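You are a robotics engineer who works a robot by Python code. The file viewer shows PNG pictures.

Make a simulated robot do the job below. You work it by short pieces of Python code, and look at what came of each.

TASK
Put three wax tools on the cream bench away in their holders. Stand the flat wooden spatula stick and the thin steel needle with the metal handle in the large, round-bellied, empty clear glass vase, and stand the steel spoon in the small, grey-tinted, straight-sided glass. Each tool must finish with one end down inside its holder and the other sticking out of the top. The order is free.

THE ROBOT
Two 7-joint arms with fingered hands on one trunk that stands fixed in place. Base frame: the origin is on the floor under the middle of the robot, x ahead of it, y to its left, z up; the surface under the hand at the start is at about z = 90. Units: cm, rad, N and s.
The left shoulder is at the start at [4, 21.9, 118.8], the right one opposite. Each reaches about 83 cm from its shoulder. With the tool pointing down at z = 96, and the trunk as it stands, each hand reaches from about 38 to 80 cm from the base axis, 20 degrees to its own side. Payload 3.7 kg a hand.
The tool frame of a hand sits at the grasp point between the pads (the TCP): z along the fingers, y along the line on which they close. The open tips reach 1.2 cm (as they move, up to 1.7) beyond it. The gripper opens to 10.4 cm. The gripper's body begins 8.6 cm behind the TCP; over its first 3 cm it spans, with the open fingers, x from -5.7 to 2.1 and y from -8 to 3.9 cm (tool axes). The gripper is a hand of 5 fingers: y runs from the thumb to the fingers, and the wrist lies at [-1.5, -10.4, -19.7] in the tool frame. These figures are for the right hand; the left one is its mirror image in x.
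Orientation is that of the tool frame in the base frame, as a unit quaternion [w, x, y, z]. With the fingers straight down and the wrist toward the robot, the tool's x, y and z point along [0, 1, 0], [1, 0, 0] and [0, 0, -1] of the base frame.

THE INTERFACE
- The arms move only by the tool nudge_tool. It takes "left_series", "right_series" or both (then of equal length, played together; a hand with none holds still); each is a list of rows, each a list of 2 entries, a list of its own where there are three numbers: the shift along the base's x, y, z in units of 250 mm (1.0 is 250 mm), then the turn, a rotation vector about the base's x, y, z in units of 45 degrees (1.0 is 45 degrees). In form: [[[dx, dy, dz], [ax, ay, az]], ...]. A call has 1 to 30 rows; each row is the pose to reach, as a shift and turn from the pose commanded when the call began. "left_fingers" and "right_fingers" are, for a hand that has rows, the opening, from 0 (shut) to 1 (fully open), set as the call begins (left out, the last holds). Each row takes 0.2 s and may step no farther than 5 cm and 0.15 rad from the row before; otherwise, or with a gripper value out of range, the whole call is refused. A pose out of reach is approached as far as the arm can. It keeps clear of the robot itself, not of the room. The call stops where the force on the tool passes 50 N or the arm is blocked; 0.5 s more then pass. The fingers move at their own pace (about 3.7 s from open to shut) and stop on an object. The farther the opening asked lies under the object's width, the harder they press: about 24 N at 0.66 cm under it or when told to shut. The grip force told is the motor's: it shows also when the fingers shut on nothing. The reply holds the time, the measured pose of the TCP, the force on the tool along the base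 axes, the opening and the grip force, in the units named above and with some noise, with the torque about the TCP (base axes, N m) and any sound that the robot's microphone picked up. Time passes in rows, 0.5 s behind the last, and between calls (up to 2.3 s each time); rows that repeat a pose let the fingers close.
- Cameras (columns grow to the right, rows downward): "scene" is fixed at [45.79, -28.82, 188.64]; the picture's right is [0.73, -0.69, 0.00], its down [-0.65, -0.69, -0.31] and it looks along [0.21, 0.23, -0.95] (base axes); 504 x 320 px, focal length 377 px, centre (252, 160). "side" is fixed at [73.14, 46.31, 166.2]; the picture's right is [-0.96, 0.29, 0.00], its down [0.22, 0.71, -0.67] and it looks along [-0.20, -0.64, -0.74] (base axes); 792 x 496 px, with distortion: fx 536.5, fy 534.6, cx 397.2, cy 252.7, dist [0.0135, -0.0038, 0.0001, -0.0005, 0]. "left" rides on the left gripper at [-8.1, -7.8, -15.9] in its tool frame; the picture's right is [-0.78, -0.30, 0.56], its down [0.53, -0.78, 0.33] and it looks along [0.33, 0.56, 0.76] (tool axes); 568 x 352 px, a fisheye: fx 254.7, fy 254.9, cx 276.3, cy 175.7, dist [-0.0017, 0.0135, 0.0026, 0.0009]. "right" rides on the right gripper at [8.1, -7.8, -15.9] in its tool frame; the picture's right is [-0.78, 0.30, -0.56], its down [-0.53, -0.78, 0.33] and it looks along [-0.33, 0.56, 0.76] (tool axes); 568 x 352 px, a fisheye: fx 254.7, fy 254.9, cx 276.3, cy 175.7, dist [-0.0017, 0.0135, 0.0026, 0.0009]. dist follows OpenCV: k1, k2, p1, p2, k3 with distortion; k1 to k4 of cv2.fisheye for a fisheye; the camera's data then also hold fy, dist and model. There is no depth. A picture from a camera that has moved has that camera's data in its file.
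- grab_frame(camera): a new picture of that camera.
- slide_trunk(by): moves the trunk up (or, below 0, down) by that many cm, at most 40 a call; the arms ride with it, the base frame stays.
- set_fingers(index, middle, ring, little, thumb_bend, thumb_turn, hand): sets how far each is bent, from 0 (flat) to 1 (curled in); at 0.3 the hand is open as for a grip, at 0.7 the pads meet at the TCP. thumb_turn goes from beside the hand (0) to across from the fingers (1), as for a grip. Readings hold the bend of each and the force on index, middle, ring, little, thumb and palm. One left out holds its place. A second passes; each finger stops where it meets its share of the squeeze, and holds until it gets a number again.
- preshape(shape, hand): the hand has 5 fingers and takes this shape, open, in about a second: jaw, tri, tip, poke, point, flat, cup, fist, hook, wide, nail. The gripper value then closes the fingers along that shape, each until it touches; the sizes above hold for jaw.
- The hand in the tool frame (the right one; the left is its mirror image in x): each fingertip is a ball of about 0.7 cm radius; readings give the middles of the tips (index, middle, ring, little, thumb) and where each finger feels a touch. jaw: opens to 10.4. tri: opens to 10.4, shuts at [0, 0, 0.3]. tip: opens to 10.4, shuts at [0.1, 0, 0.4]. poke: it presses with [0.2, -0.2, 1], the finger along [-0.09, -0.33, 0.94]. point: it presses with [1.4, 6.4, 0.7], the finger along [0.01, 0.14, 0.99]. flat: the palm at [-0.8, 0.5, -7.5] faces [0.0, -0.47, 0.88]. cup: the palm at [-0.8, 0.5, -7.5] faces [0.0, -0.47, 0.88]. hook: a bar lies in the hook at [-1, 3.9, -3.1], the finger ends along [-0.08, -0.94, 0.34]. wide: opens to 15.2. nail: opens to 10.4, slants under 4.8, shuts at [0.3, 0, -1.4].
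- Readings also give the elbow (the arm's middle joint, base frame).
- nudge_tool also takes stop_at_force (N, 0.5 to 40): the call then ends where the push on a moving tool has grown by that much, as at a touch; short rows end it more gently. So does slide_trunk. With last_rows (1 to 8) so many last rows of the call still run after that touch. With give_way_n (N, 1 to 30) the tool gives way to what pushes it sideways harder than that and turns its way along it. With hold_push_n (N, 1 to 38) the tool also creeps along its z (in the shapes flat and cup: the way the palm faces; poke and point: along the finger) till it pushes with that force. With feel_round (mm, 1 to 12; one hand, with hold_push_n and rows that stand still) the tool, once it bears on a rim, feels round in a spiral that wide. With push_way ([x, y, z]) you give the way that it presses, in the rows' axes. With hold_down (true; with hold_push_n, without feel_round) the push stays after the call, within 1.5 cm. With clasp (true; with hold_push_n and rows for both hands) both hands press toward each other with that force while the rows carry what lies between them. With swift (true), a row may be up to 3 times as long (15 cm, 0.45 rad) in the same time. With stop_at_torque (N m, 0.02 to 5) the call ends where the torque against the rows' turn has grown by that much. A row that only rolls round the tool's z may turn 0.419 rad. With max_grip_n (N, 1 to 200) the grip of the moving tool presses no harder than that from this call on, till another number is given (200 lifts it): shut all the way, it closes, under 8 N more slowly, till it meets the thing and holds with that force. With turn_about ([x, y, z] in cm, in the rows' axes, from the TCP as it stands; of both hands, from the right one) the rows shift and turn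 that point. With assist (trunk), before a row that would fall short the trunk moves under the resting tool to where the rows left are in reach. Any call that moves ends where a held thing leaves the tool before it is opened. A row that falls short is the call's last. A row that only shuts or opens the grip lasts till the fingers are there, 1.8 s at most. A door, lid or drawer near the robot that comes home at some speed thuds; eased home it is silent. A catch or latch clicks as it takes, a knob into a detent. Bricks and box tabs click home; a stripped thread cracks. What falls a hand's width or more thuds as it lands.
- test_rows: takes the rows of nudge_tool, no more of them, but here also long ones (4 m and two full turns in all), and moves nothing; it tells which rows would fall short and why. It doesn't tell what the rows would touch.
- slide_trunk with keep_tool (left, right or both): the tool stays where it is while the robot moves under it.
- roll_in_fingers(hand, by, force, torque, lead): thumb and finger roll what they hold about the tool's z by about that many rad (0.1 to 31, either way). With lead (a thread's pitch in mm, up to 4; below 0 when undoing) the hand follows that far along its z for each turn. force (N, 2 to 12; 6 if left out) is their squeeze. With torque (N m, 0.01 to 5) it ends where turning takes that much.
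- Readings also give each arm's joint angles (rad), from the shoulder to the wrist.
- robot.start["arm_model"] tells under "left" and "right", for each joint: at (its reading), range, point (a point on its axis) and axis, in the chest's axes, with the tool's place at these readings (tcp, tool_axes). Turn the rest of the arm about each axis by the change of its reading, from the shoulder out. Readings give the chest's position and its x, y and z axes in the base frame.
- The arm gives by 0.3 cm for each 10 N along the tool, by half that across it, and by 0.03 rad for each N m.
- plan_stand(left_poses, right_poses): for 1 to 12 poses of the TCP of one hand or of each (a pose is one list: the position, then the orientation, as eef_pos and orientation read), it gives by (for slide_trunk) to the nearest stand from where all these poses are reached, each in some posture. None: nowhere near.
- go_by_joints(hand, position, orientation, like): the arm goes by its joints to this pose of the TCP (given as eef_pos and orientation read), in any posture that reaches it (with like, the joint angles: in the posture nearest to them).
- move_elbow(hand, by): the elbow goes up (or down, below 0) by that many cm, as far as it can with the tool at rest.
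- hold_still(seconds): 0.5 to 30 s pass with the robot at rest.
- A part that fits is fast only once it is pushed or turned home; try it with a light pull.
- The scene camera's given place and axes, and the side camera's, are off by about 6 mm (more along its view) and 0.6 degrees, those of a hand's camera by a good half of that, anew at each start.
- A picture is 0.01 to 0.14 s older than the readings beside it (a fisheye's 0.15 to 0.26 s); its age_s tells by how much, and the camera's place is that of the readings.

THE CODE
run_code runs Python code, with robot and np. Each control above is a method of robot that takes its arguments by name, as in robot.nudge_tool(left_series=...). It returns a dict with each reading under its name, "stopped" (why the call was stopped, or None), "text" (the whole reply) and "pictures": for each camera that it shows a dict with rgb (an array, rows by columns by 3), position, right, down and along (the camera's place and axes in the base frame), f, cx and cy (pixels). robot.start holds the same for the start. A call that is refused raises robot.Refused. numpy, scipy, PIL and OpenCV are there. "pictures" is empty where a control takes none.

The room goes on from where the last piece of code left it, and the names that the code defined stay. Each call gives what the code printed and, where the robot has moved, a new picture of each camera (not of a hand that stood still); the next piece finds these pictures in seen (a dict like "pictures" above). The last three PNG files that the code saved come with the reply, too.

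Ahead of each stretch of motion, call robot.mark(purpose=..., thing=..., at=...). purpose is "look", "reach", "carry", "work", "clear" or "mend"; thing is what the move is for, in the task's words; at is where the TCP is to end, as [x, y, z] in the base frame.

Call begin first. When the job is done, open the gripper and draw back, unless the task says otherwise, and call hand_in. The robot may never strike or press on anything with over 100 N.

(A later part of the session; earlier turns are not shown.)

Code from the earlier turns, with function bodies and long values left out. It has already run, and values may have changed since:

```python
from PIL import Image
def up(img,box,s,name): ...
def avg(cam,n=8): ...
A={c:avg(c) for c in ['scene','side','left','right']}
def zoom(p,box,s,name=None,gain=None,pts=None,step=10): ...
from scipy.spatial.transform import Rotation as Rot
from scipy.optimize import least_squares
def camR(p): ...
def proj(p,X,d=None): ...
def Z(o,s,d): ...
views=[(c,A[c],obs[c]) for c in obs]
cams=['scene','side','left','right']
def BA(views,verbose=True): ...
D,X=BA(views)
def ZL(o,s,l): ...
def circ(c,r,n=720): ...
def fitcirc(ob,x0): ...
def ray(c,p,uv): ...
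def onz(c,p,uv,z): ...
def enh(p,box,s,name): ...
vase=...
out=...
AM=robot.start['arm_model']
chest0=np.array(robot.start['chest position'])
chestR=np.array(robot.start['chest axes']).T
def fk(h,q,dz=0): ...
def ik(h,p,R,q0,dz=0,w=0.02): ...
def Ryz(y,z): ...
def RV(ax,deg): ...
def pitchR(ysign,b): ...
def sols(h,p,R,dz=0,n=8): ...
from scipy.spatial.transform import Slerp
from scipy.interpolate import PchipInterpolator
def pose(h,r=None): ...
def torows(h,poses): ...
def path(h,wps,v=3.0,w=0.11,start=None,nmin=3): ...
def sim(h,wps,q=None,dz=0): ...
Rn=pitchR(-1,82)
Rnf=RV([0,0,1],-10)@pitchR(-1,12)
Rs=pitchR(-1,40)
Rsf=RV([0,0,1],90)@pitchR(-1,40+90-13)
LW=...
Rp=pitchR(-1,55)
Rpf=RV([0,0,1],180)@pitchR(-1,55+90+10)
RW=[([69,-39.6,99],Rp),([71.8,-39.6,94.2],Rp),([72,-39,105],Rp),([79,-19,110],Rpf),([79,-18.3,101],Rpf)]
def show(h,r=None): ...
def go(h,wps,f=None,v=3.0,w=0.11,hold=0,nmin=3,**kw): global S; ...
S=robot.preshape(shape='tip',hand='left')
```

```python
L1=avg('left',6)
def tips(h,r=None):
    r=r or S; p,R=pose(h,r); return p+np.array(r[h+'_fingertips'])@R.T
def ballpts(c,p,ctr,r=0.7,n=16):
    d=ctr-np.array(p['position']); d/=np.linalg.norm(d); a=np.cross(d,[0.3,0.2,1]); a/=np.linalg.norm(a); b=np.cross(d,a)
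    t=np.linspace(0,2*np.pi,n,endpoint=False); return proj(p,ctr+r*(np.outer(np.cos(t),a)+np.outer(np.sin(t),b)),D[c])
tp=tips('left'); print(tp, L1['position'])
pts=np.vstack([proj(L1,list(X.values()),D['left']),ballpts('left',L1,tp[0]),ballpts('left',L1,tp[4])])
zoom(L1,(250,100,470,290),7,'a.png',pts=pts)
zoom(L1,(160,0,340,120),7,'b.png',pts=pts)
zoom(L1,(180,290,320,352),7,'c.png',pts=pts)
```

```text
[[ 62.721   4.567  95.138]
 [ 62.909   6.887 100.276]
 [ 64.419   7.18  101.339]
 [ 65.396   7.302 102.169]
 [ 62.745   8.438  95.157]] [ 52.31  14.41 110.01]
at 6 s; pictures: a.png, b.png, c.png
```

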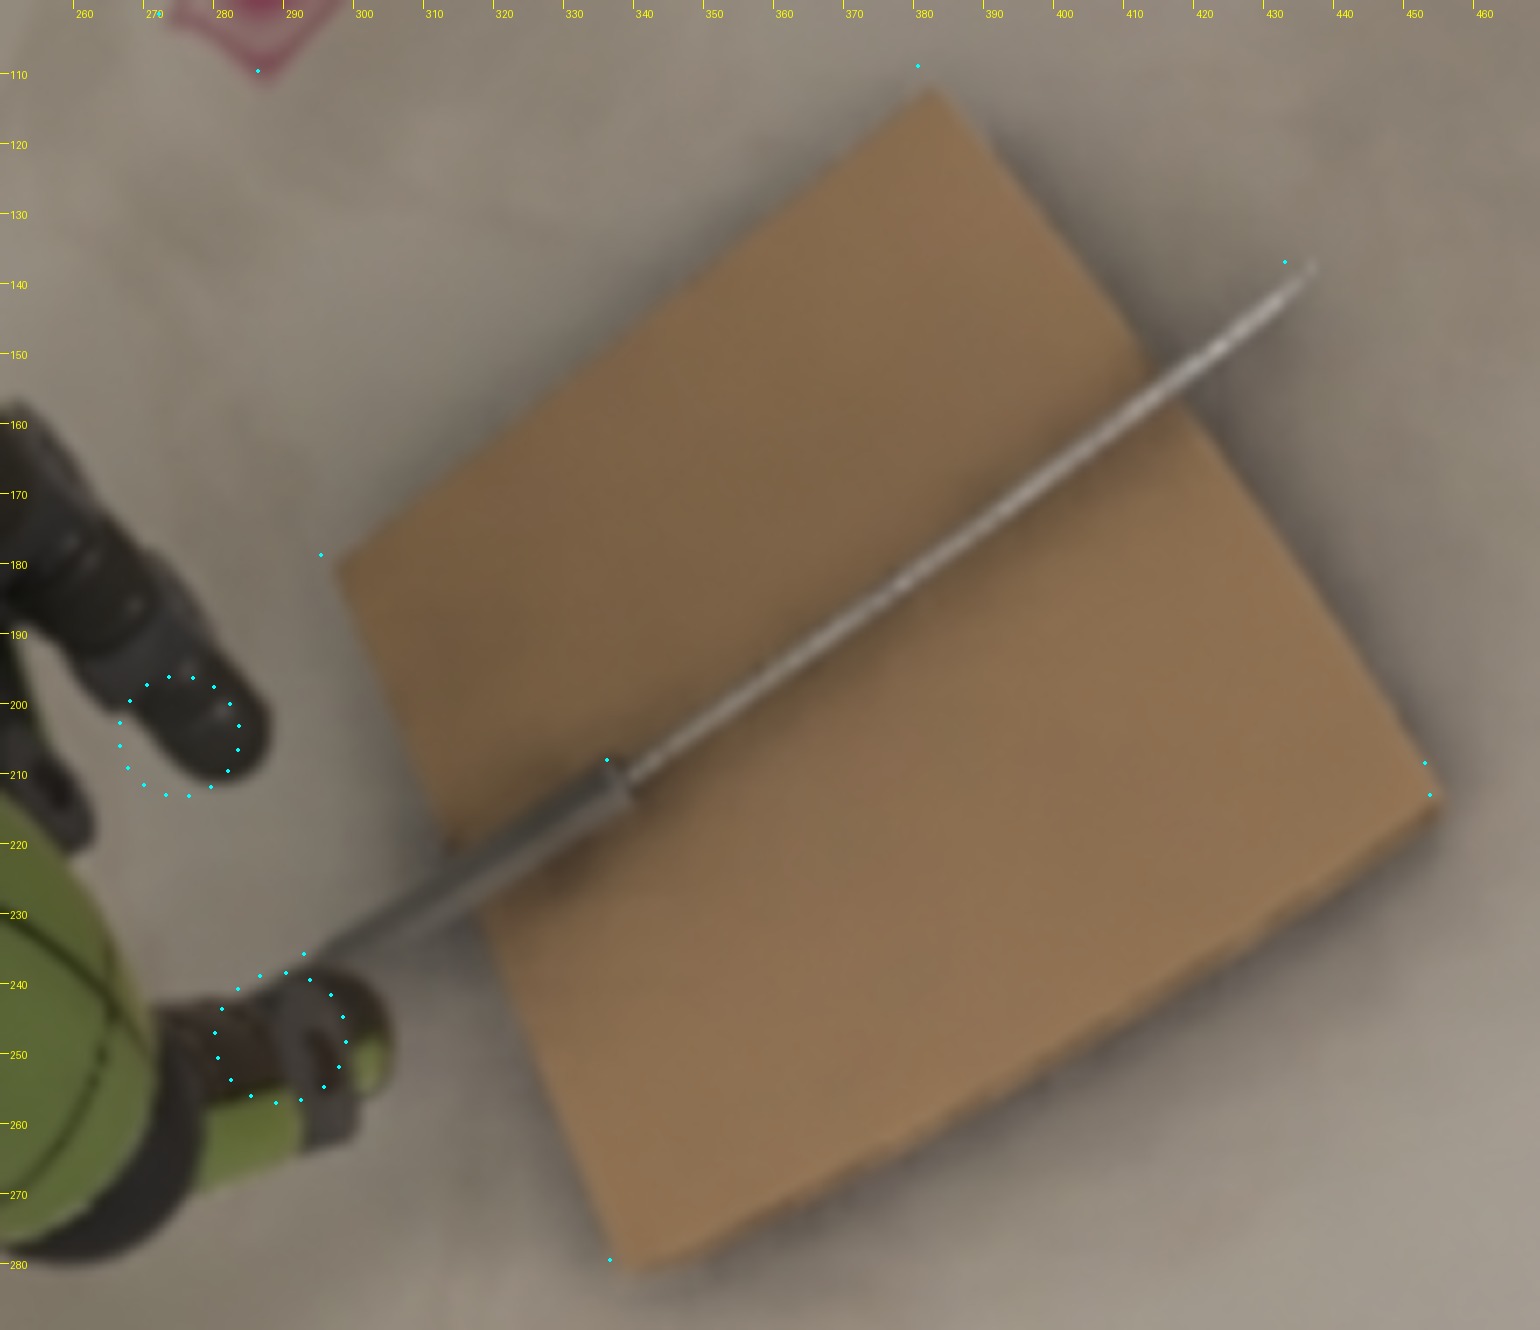

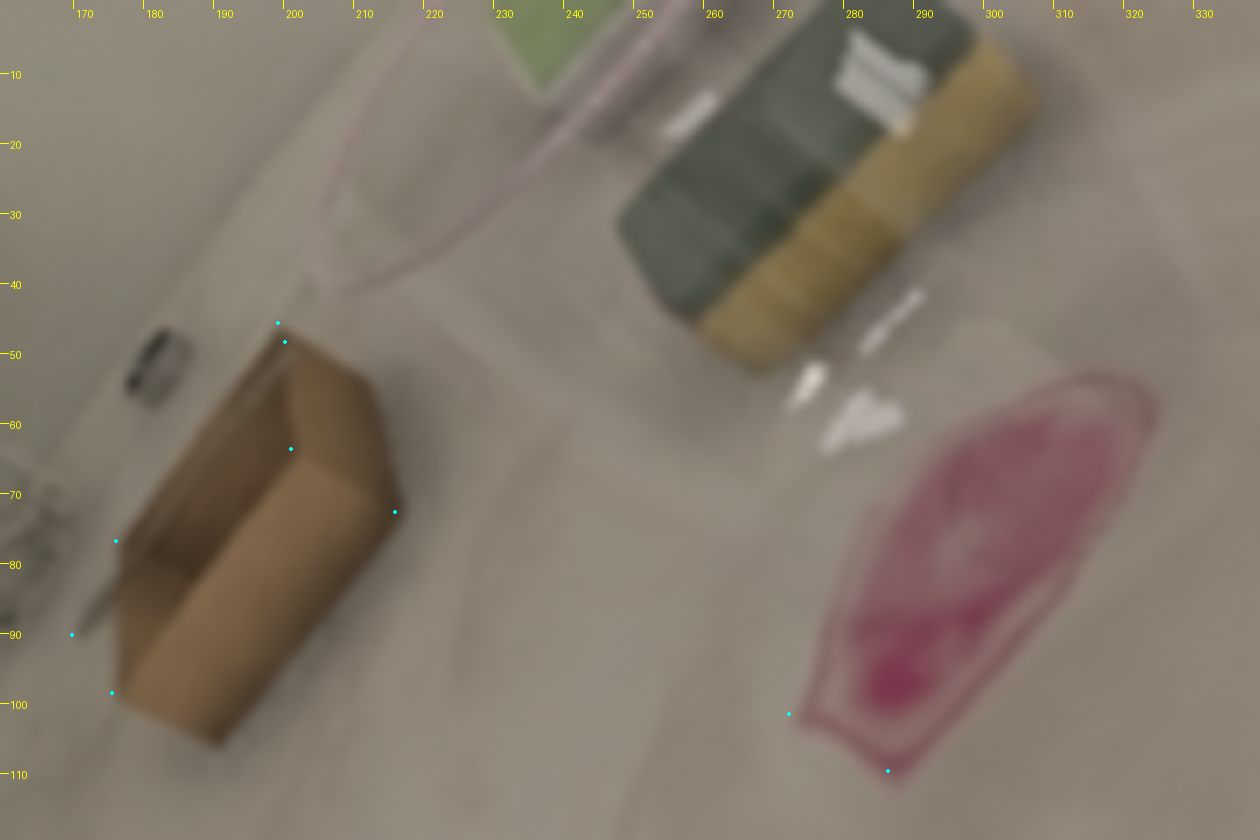

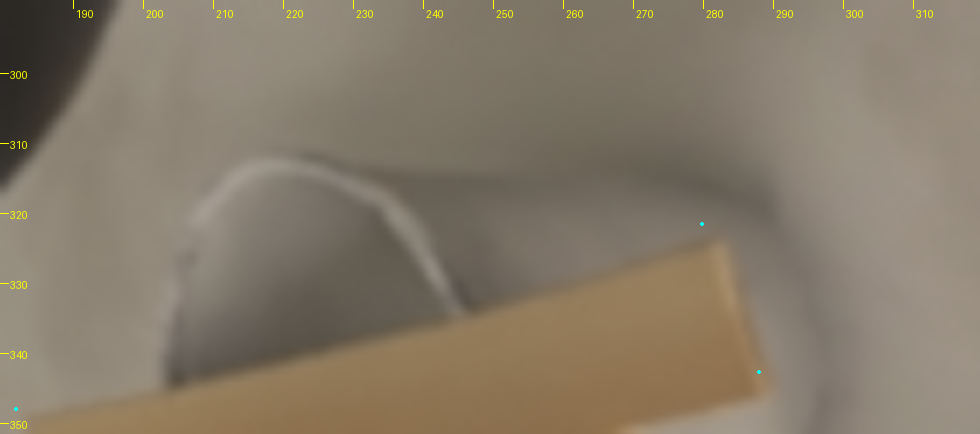

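```python
o1={**Z((250,100),7,dict(b_pm=(331,569),b_mm=(936,85),b_mp=(1446,793),b_pp=(625,1279),n_s=(622,783),n_t=(1320,261))),
**Z((160,0),7,dict(x_mm=(283,327),x_pm=(118,545),x_pp=(117,697),x_mp=(298,456),xb_mp=(406,515),sp_b=(77,638),p1=(897,782),p2=(798,721))),
**Z((180,290),7,dict(s_mm=(714,241),s_mp=(765,396)))}
views.append(('left',L1,o1))
D,X=BA(views)
pts=np.vstack([proj(L1,list(X.values()),D['left']),ballpts('left',L1,tp[0]),ballpts('left',L1,tp[4])])
zoom(L1,(250,100,470,290),6,'a.png',pts=pts)
t0=tips('left',robot.start); pts=np.vstack([ballpts('left',A['left'],t) for t in t0]); zoom(A['left'],(220,130,340,320),6,'b.png',pts=pts)
t1=tips('right',robot.start)
i1=zoom(A['side'],(385,80,535,310),5,None,pts=np.vstack([ballpts('side',A['side'],t,n=8) for t in list(t0)+list(t1)]))
i2=zoom(A['right'],(225,130,335,320),6,None,pts=np.vstack([ballpts('right',A['right'],t) for t in t1]))
im=Image.new('RGB',(i1.width+i2.width,1150)); im.paste(i1,(0,0)); im.paste(i2,(i1.width,0)); im.save('c.png')
```

```text
rms 24.643446442964645 1011.0364062531045
scene [ 0.   -0.39  0.68] [ 0.19 -0.6  -0.31]
side [0.1  0.43 0.34] [  0.    -0.   359.84]
left [-0.19 -0.03 -0.02] [ 0.02 -0.55 -0.15]
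right [-0.04  0.16 -0.27] [ 0.3   0.05 -0.07]
T [57.33 22.51 91.76]
b_mm [51.74  1.27 91.33]
b_mp [51.68 11.7  91.21]
b_pm [62.25  1.28 91.29]
b_pp [62.19 11.78 91.3 ]
bb_mp [51.73 11.75 89.92]
cap [ 98.79 -20.85  90.45]
n_e [64.44  6.49 91.8 ]
n_s [59.55  6.55 91.69]
n_t [49.76  6.49 91.86]
p1 [60.39 -8.73 89.83]
p2 [ 61.66 -12.05  89.78]
s_mm [64.33 13.65 96.93]
s_mp [64.38 15.26 96.85]
s_pm [79.28 13.76 96.9 ]
s_pp [79.31 15.38 96.96]
sp_b [ 82.31 -39.24  93.91]
sp_h [ 69.56 -39.38  93.91]
w1 [81.88 -3.33 89.89]
w2 [84.87 -3.27 89.94]
w3 [87.82 -3.23 89.98]
x_mm [ 70.14 -42.53  93.6 ]
x_mp [ 70.08 -32.68  93.74]
x_pm [ 80.01 -42.52  93.62]
x_pp [ 79.93 -32.76  93.69]
xb_mp [ 70.12 -32.71  89.88]
at 6 s; pictures: a.png, b.png, c.png
```

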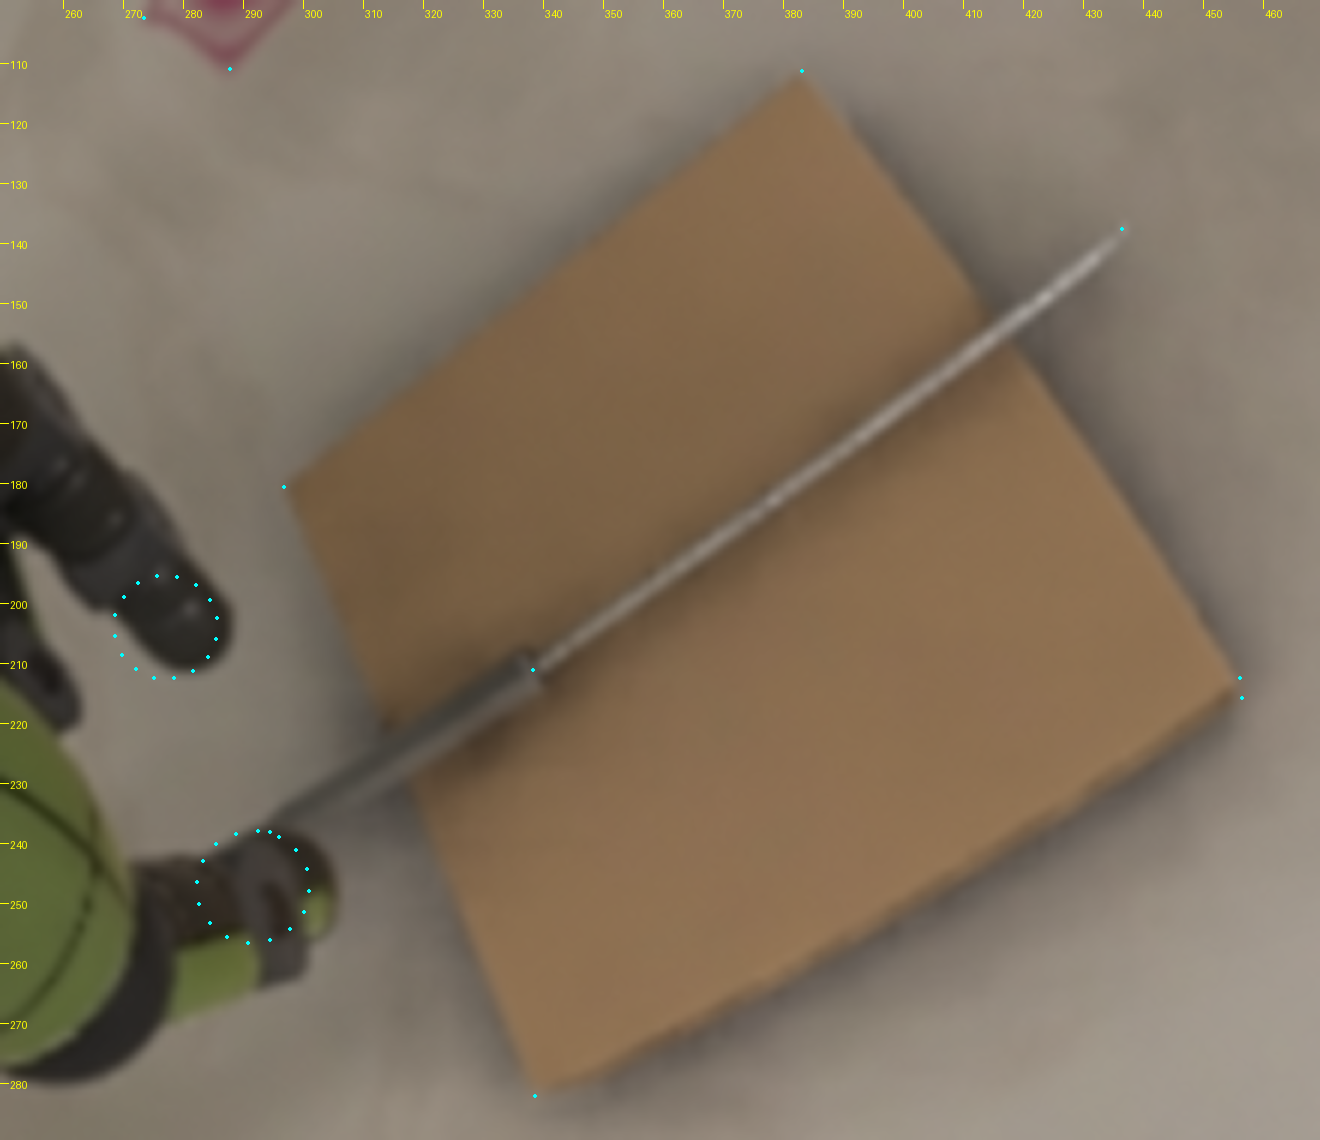

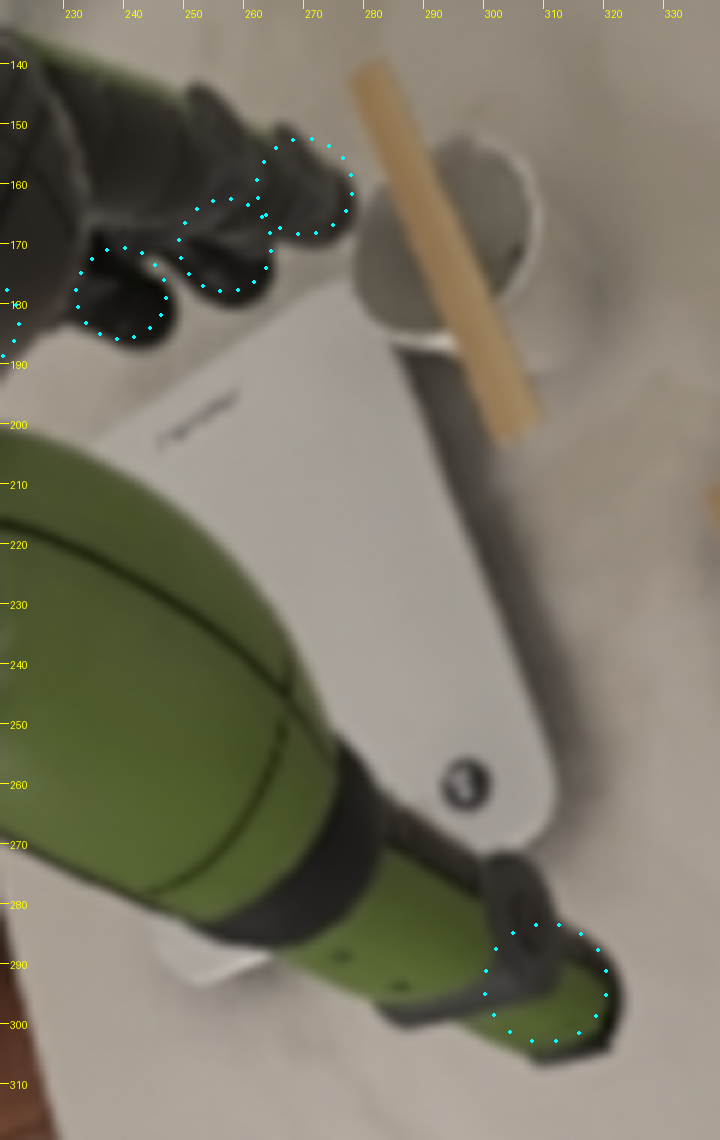

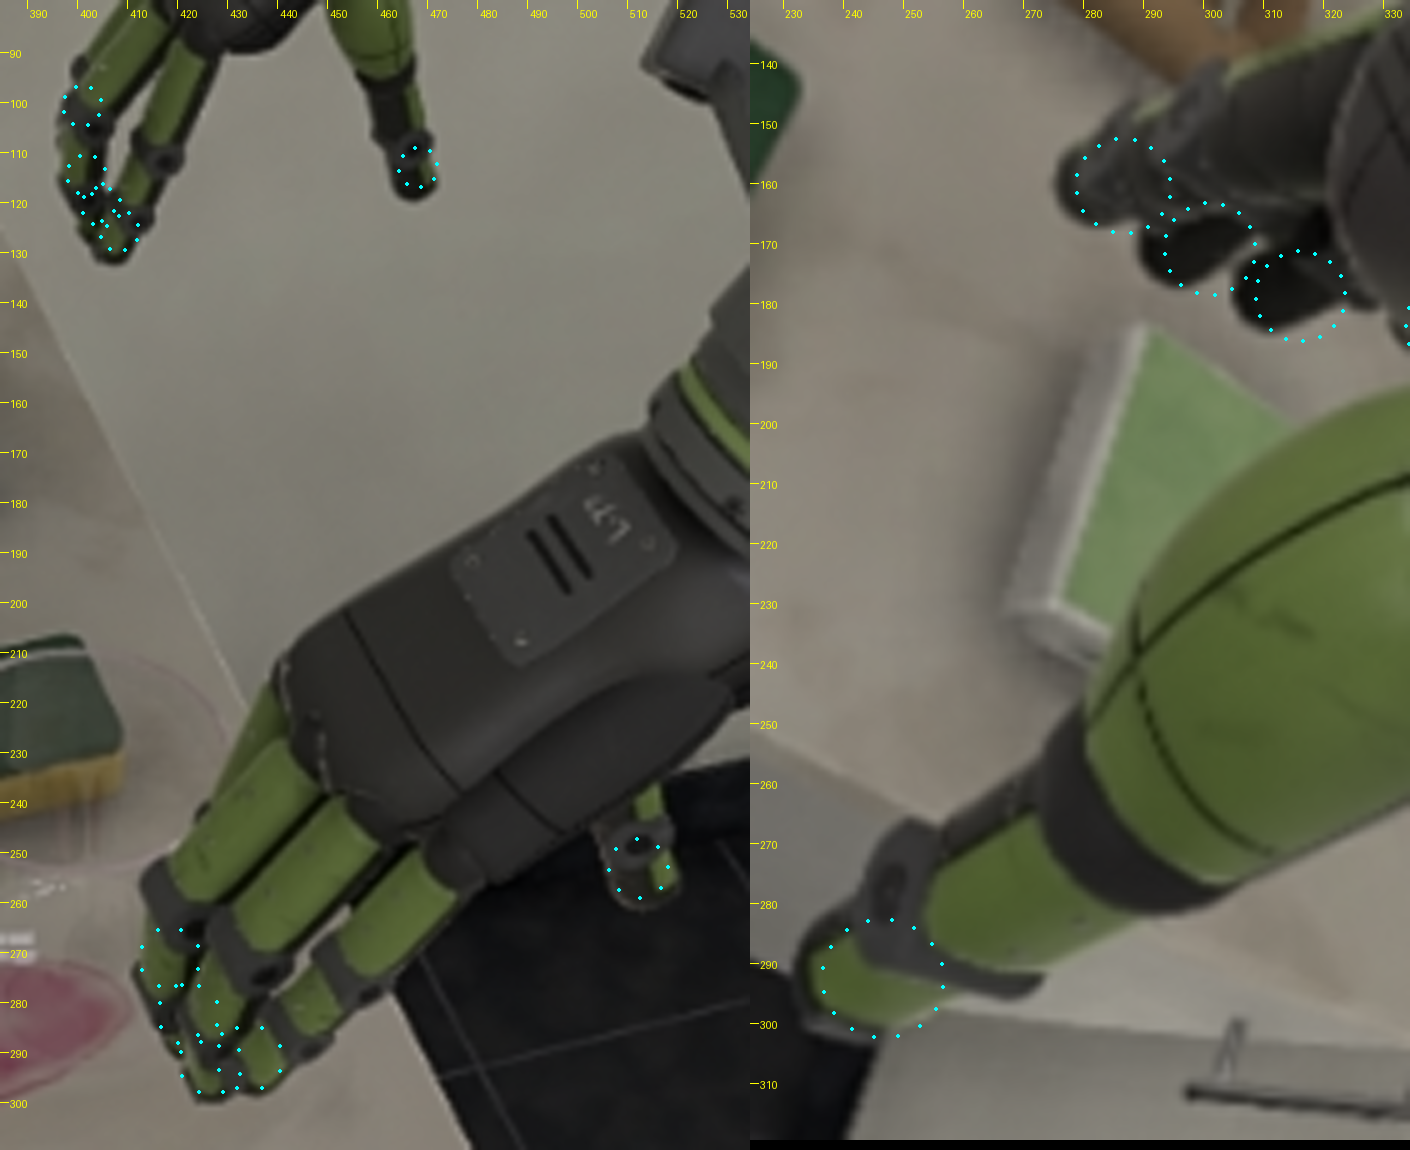

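```python
def BA(views,verbose=True,only=None):
    names=sorted({k for v in views for k in v[2]})
    def res(x):
        DD={c:x[6*i:6*i+6] for i,c in enumerate(cams)}; XX=dict(zip(names,x[24:].reshape(-1,3))); r=[]
        for c,p,o in views:
            ks=list(o); r.append(((proj(p,[XX[k] for k in ks],DD[c])-np.array([o[k] for k in ks]))/(0.4 if c in('scene','side') else 0.6)).ravel())
        for c in cams:
            s=1 if c in('scene','side') else 0.55
            r.append(DD[c][:3]/(np.array([.35,.35,.55])*s)); r.append(DD[c][3:]/(0.0065*s))
        return np.concatenate(r)
    x0=np.concatenate([np.zeros(24)]+[X.get(k,np.array([60,-5,93])) for k in names])
    s=least_squares(res,x0,x_scale='jac'); s=least_squares(res,s.x,loss='soft_l1',x_scale='jac')
    DD={c:s.x[6*i:6*i+6] for i,c in enumerate(cams)}; XX=dict(zip(names,s.x[24:].reshape(-1,3)))
    print('cost',s.cost)
    for c in cams: print(c,DD[c][:3].round(2),np.degrees(DD[c][3:]).round(2))
    for k in names:
        if only is None or k.startswith(only): print(k,XX[k].round(2))
    return DD,XX
D,X=BA(views,only=('n_','b_','bb','p','s_'))
ng=np.array([X['n_e'][0]-1.05,(X['n_e'][1]+X['n_s'][1])/2,(X['n_e'][2]+X['n_s'][2])/2-0.05]); print(ng)
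assert np.linalg.norm(ng-[63.35,6.5,91.7])<0.3
go('left',[(ng-Rn@np.array([0.03,-0.04,0.38]),Rn)],v=1.0,hold=1); show('left')
L2=avg('left',4); tp=tips('left')
zoom(L2,(230,130,400,290),7,'a.png',gain=(0.5,99.9),pts=np.vstack([proj(L2,list(X.values()),D['left']),ballpts('left',L2,tp[0]),ballpts('left',L2,tp[4])]))
print(tp[[0,4]])
```

```text
cost 31.276241008748265
scene [-0.   -0.32  0.63] [ 0.18 -0.58 -0.13]
side [-0.12  0.3   0.28] [-0.09  0.16 -0.05]
left [-0.18 -0.04  0.01] [ 0.07 -0.48  0.  ]
right [-0.04  0.17 -0.3 ] [0.11 0.02 0.01]
b_mm [51.72  1.26 91.27]
b_mp [51.68 11.7  91.18]
b_pm [62.25  1.24 91.21]
b_pp [62.22 11.75 91.22]
bb_mp [51.74 11.77 89.86]
n_e [64.44  6.45 91.7 ]
n_s [59.52  6.53 91.66]
n_t [49.77  6.52 91.76]
p1 [60.34 -8.77 89.75]
p2 [ 61.61 -12.1   89.69]
s_mm [64.38 13.63 96.87]
s_mp [64.41 15.24 96.8 ]
s_pm [79.35 13.68 96.85]
s_pp [79.37 15.31 96.89]
[63.394  6.489 91.631]
stopped None t 7.5
  eef_pos [63.27, 6.46, 92.14]
  orientation [0.001, 0.998, -0.002, 0.069]
  force [0.2, -0.1, -0.1]
  ft_torque [0.0, 0.0, 0.0]
  opening 2.28
  grasp_force 0.2
  bend [0.6, 0.93, 0.95, 0.96, 0.62, 1.0]
  finger forces [0.0, 0.0, 0.0, 0.1, 0.1, 0.1]
  fingertips [[0.02, 1.89, 0.41], [0.9, -0.4, -4.67], [2.54, -0.69, -5.52], [3.62, -0.81, -6.21], [0.04, -1.98, 0.37]]
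  joint angles [1.285, 0.229, -1.072, 0.737, 1.621, -1.271, -1.265]
  elbow [34.16, 27.2, 110.94]
[[63.338  4.569 91.74 ]
 [63.369  8.439 91.776]]
at 8 s; pictures: scene, left, side, a.png
```

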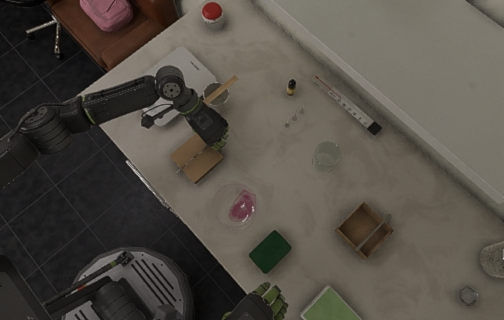

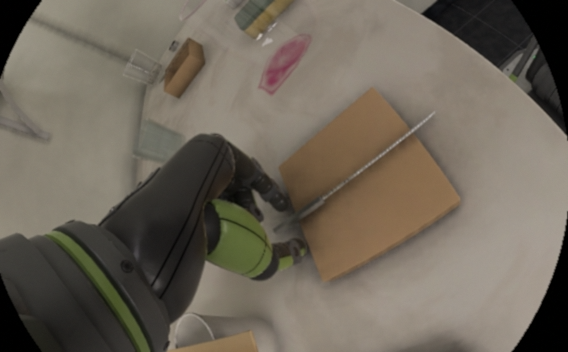

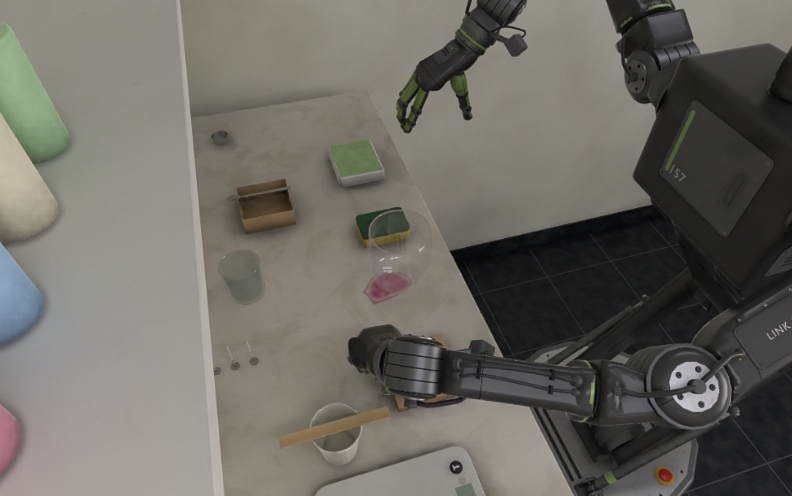

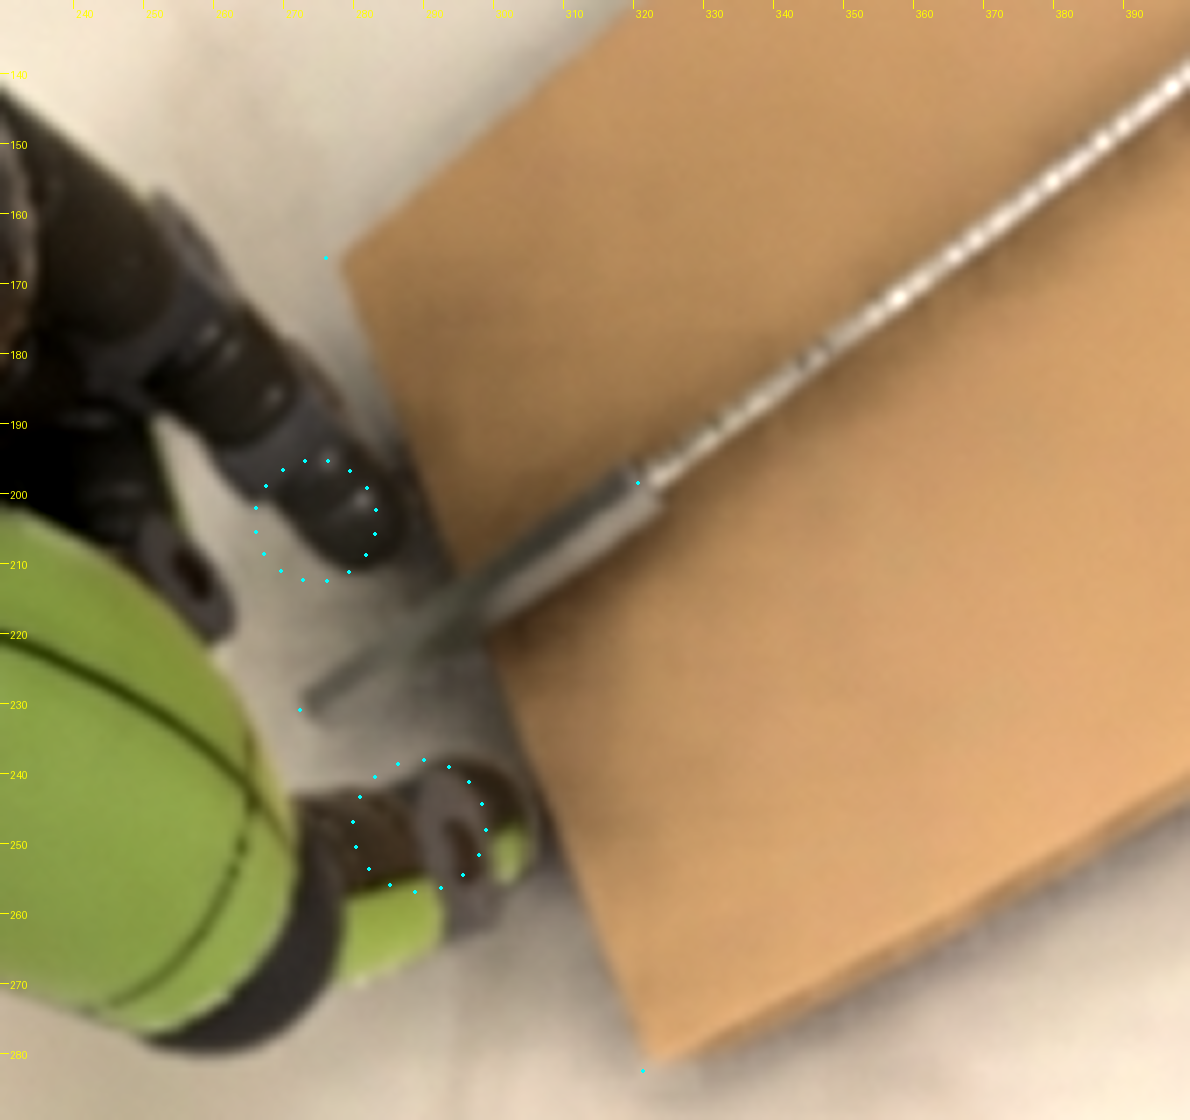

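```python
def grip(h,f,n=1,**kw):
    global S
    S=robot.nudge_tool(**{h+'_series':[[[0,0,0],[0,0,0]]]*n,h+'_fingers':f},**kw); return S
grip('left',0.0,n=2,max_grip_n=7.5); show('left')
L3=avg('left',4); tp=tips('left')
zoom(L3,(230,90,470,290),6,'a.png',gain=(0.5,99.9))
```

```text
stopped None t 9.4
  eef_pos [63.27, 6.44, 92.19]
  orientation [0.001, 0.998, -0.002, 0.069]
  force [-0.3, -0.2, -1.0]
  ft_torque [-0.02, -0.02, 0.0]
  opening 0.01
  grasp_force 7.5
  bend [0.7, 0.98, 1.0, 1.0, 0.7, 1.0]
  finger forces [0.0, 0.1, 0.1, 0.0, 0.1, 0.0]
  fingertips [[-0.11, 0.56, 0.3], [0.87, -0.38, -5.54], [2.52, -0.75, -6.28], [3.61, -0.7, -6.85], [-0.02, -0.33, 0.26]]
  joint angles [1.285, 0.229, -1.073, 0.738, 1.621, -1.271, -1.265]
  elbow [34.16, 27.2, 110.94]
at 9 s; pictures: scene, left, side, a.png
```

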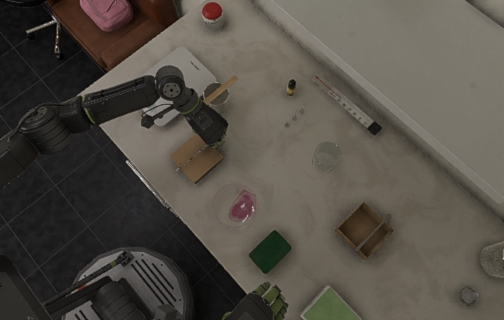

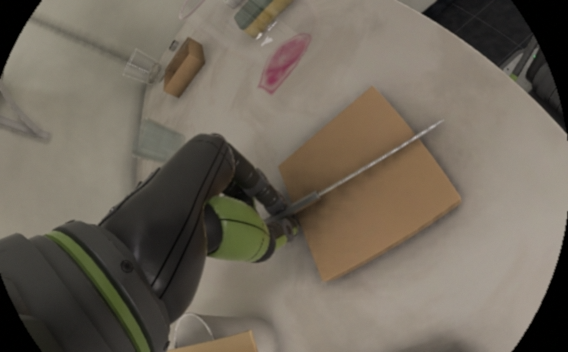

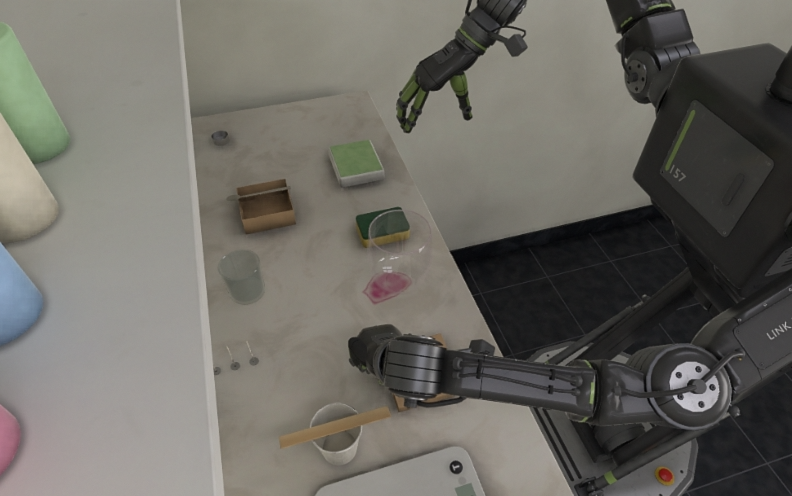

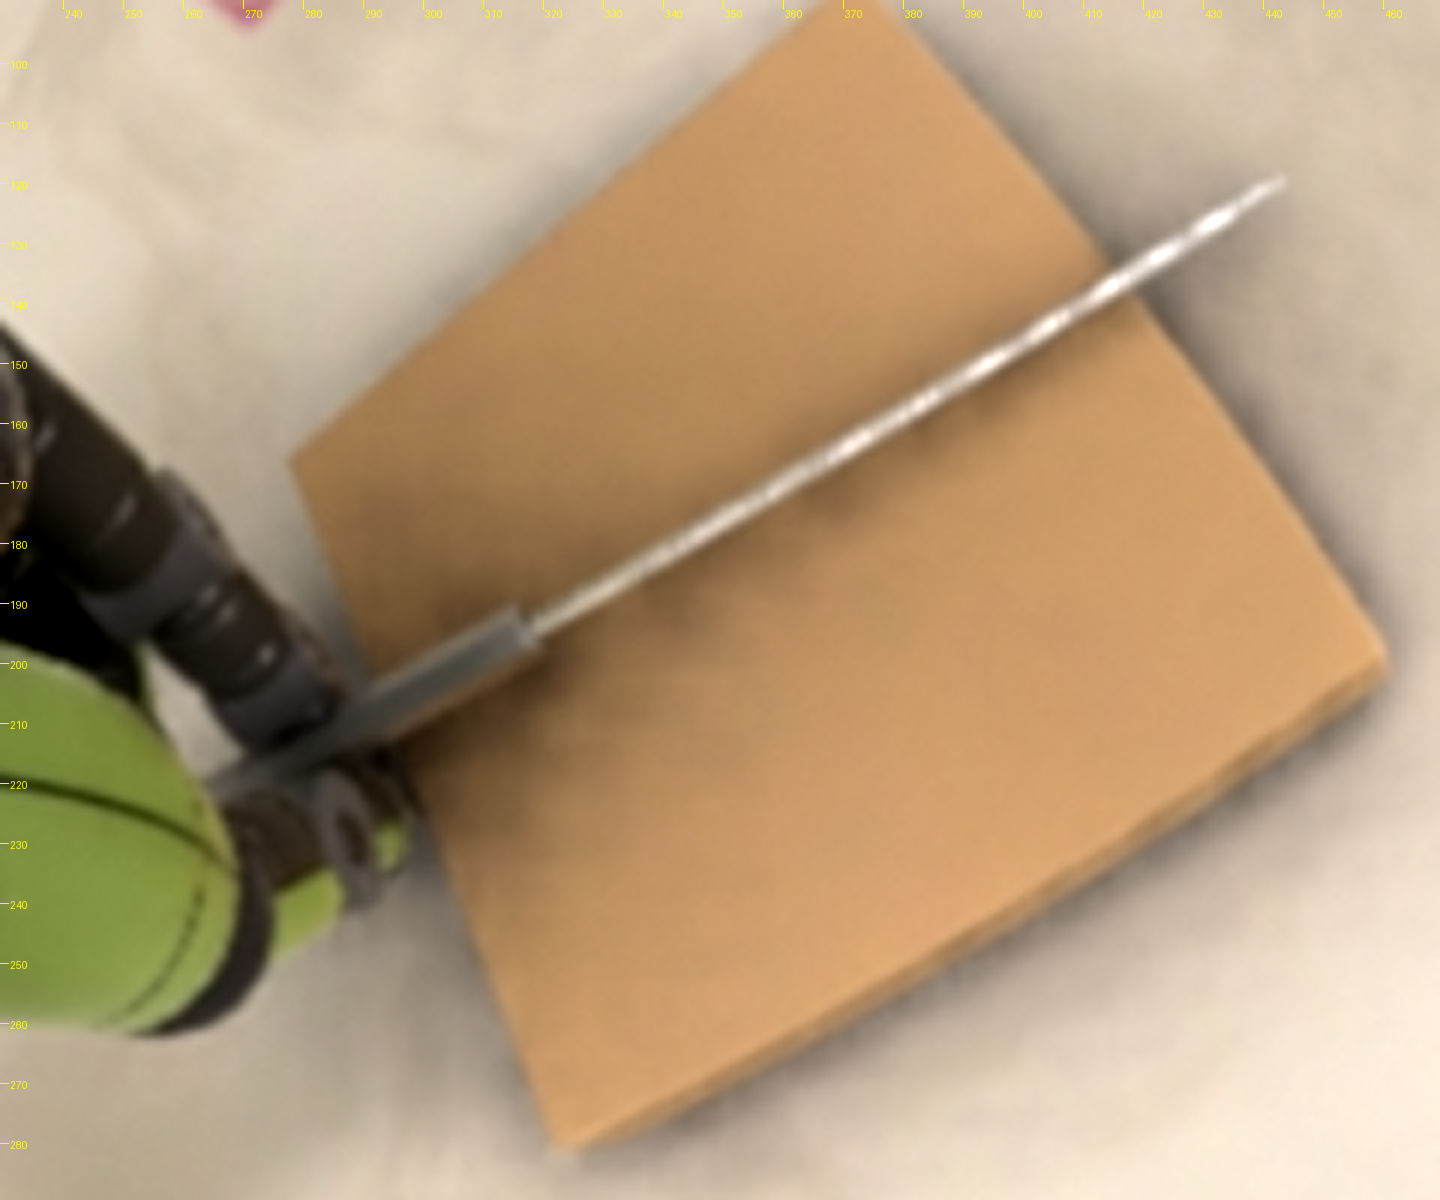

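```python
R3=avg('right',10); C3=avg('scene',10)
print(S['text'][:900])
def ov(c,p,extra=[]): return np.vstack([proj(p,list(X.values())+list(extra),D[c]),ballpts(c,p,tp[0],n=8),ballpts(c,p,tp[4],n=8)])
zoom(R3,(30,0,130,90),12,'a.png',gain=(0.5,99.9),pts=ov('right',R3))
zoom(C3,(165,105,245,190),12,'b.png',gain=(0.5,99.9),pts=ov('scene',C3))
Lg=dict(L3); Lg['fl']=255*(L3['fl']/255)**0.55
zoom(Lg,(235,160,335,270),10,'c.png',gain=(0.5,99.9),pts=ov('left',L3))
```

```text
time_s: 9.4
left_eef_pos: [63.27, 6.44, 92.19]
left_orientation: [0.001, 0.998, -0.002, 0.069]
left_force: [-0.3, -0.2, -1.0]
left_mean force: [0.03, 0.05, -0.02]
left_ft_torque: [-0.02, -0.02, 0.0]
left_opening: 0.01
left_grasp_force: 7.5
left_shape: tip
left_bend: [0.7, 0.98, 1.0, 1.0, 0.7, 1.0]
left_finger forces: [0.0, 0.1, 0.1, 0.0, 0.1, 0.0]
left_fingertips: [[-0.11, 0.56, 0.3], [0.87, -0.38, -5.54], [2.52, -0.75, -6.28], [3.61, -0.7, -6.85], [-0.02, -0.33, 0.26]]
left_joint angles: [1.285, 0.229, -1.073, 0.738, 1.621, -1.271, -1.265]
left_elbow: [34.16, 27.2, 110.94]
right_eef_pos: [41.7, -31.09, 110.23]
right_orientation: [-0.001, 0.707, 0.707, 0.0]
right_force: [-0.7, -0.5, 0.2]
right_mean force: [0.19, -0.11, 0.11]
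right_ft_torque: [-0.02, 0.0, 0.0]
right_opening: 10.34
right_grasp_force: 0.1
right_shape: jaw
right_bend: [0.3, 0.3, 0.3, 0.3, 0.3, 0.97]
right_finger forces: [0.1
at 9 s; pictures: a.png, b.png, c.png
```

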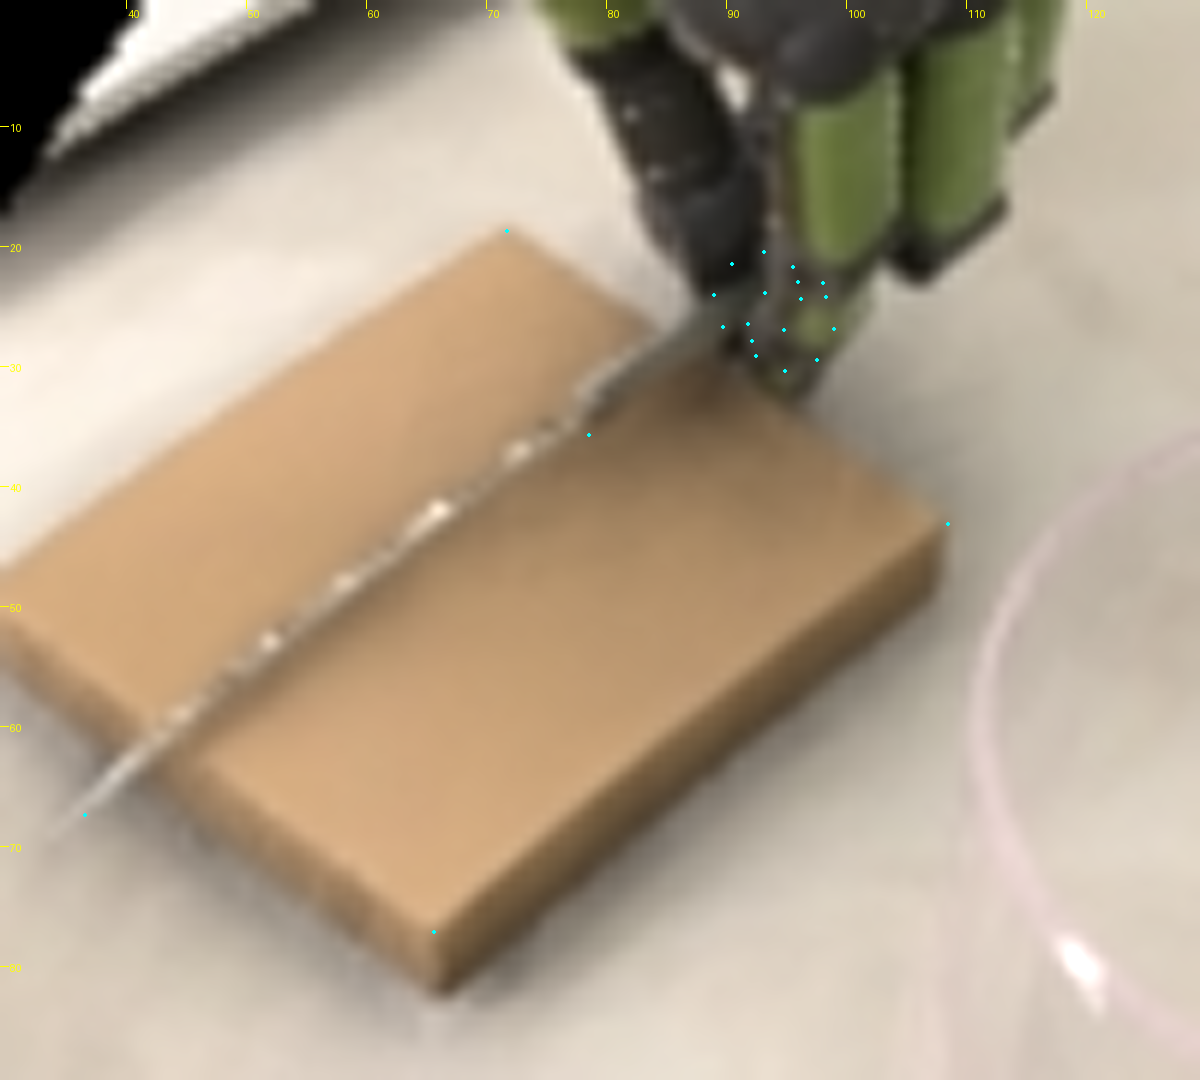

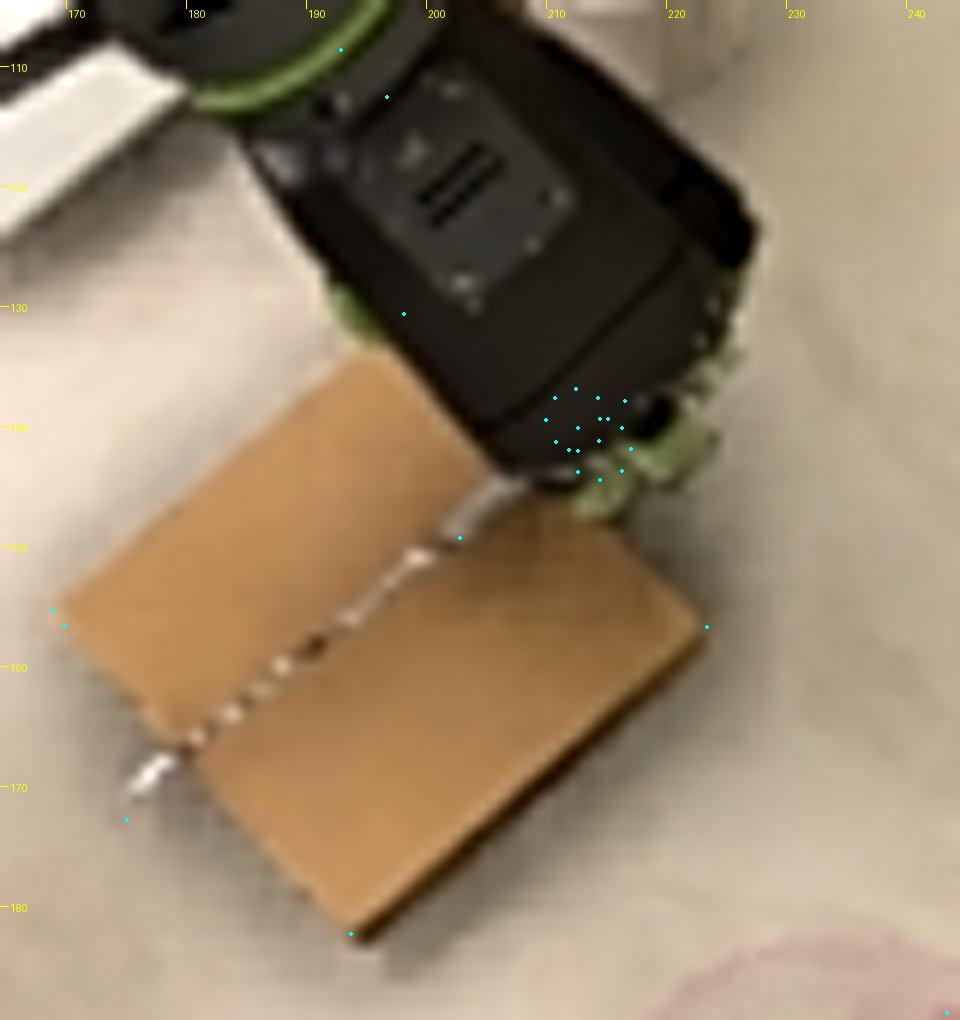

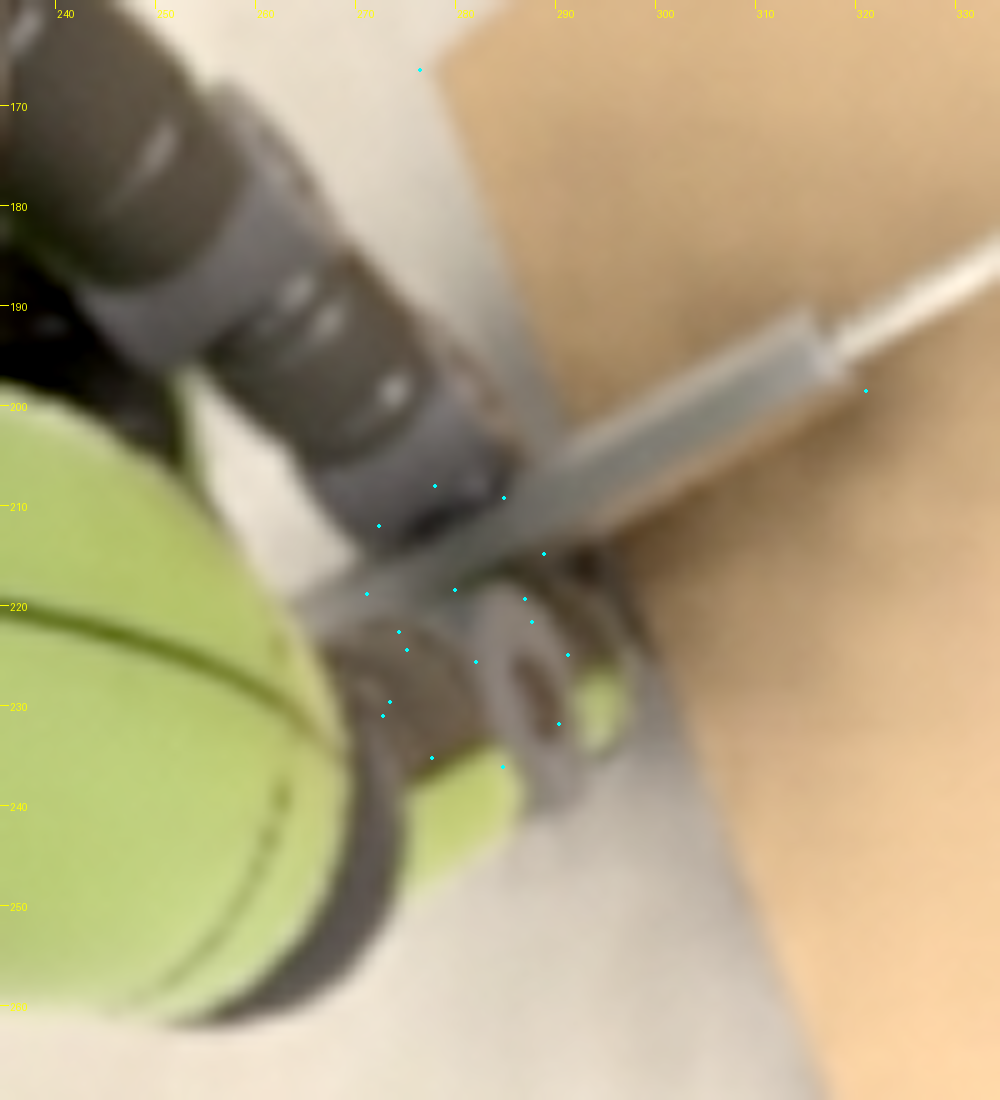

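```python
def tri(ob,x0=(60,0,95)):
    s=least_squares(lambda x:np.concatenate([proj(p,x,D[c])[0]-np.array(u) for c,p,u in ob]),x0); return s.x,np.abs(s.fun).max().round(1)
o2={**Z((230,90),6,dict(b_pm=(288,460),b_mp=(1388,652),b_pp=(562,1154),p1=(248,36),m_s=(527,631),m_t=(1286,178)))}
views2=views+[('left',L3,o2),('right',R3,Z((30,0),12,dict(m_s=(578,405),m_t=(48,832)))),('scene',C3,Z((165,105),12,dict(m_s=(447,530),m_t=(123,793)))),
('left',L2,Z((230,130),7,dict(b_pm=(338,265),b_pp=(654,1066),n_s=(650,485),n_e=(314,714))))]
D,X=BA(views2,only=('n_','m_','b_','bb','p'))
p,R=pose('left')
a,b=R.T@(X['m_s']-p),R.T@(X['m_t']-p); d=(a-b)/np.linalg.norm(a-b); print('now in tool',a,b,a+d*(-a[0]/d[0]))
a,b=R.T@(X['n_e']-p),R.T@(X['n_s']-p); d=(a-b)/np.linalg.norm(a-b); print('before in tool',a+d*(-a[0]/d[0]))
# visible end spheres, taken to lie in the tool's plane x=0
for nm,pp,uv in (('index open',L2,(280.3,204.0)),('thumb open',L2,(296.5,247.3)),('thumb shut',L3,(288.5,226))):
    o,dd=ray('left',pp,np.array(uv)); o=R.T@(o-p); dd=R.T@dd; print(nm,o+dd*(-o[0]/dd[0]))
```

```text
cost 45.757662153873895
scene [ 0.04 -0.32  0.36] [ 0.12 -0.55 -0.14]
side [-0.15  0.39  0.11] [-0.06  0.17 -0.05]
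left [-0.16 -0.05  0.04] [ 0.02 -0.38  0.01]
right [-0.    0.3  -0.25] [ 0.04  0.05 -0.  ]
b_mm [51.69  1.18 91.07]
b_mp [51.67 11.68 90.93]
b_pm [62.26  1.16 90.93]
b_pp [62.24 11.72 90.94]
bb_mp [51.72 11.75 89.62]
m_s [59.32  6.47 92.29]
m_t [49.56  7.11 91.03]
n_e [64.48  6.42 91.38]
n_s [59.53  6.49 91.39]
n_t [49.75  6.47 91.53]
p1 [60.38 -8.89 89.49]
p2 [ 61.62 -12.23  89.47]
now in tool [-3.901 -0.01  -0.639] [-13.742  -0.614  -0.737] [ 0.     0.229 -0.6  ]
before in tool [0.    0.005 0.814]
index open [0.    2.17  1.545]
thumb open [ 0.    -1.863  1.613]
thumb shut [0.    0.048 1.506]
at 9 s; pictures: none, as the robot has not moved
```

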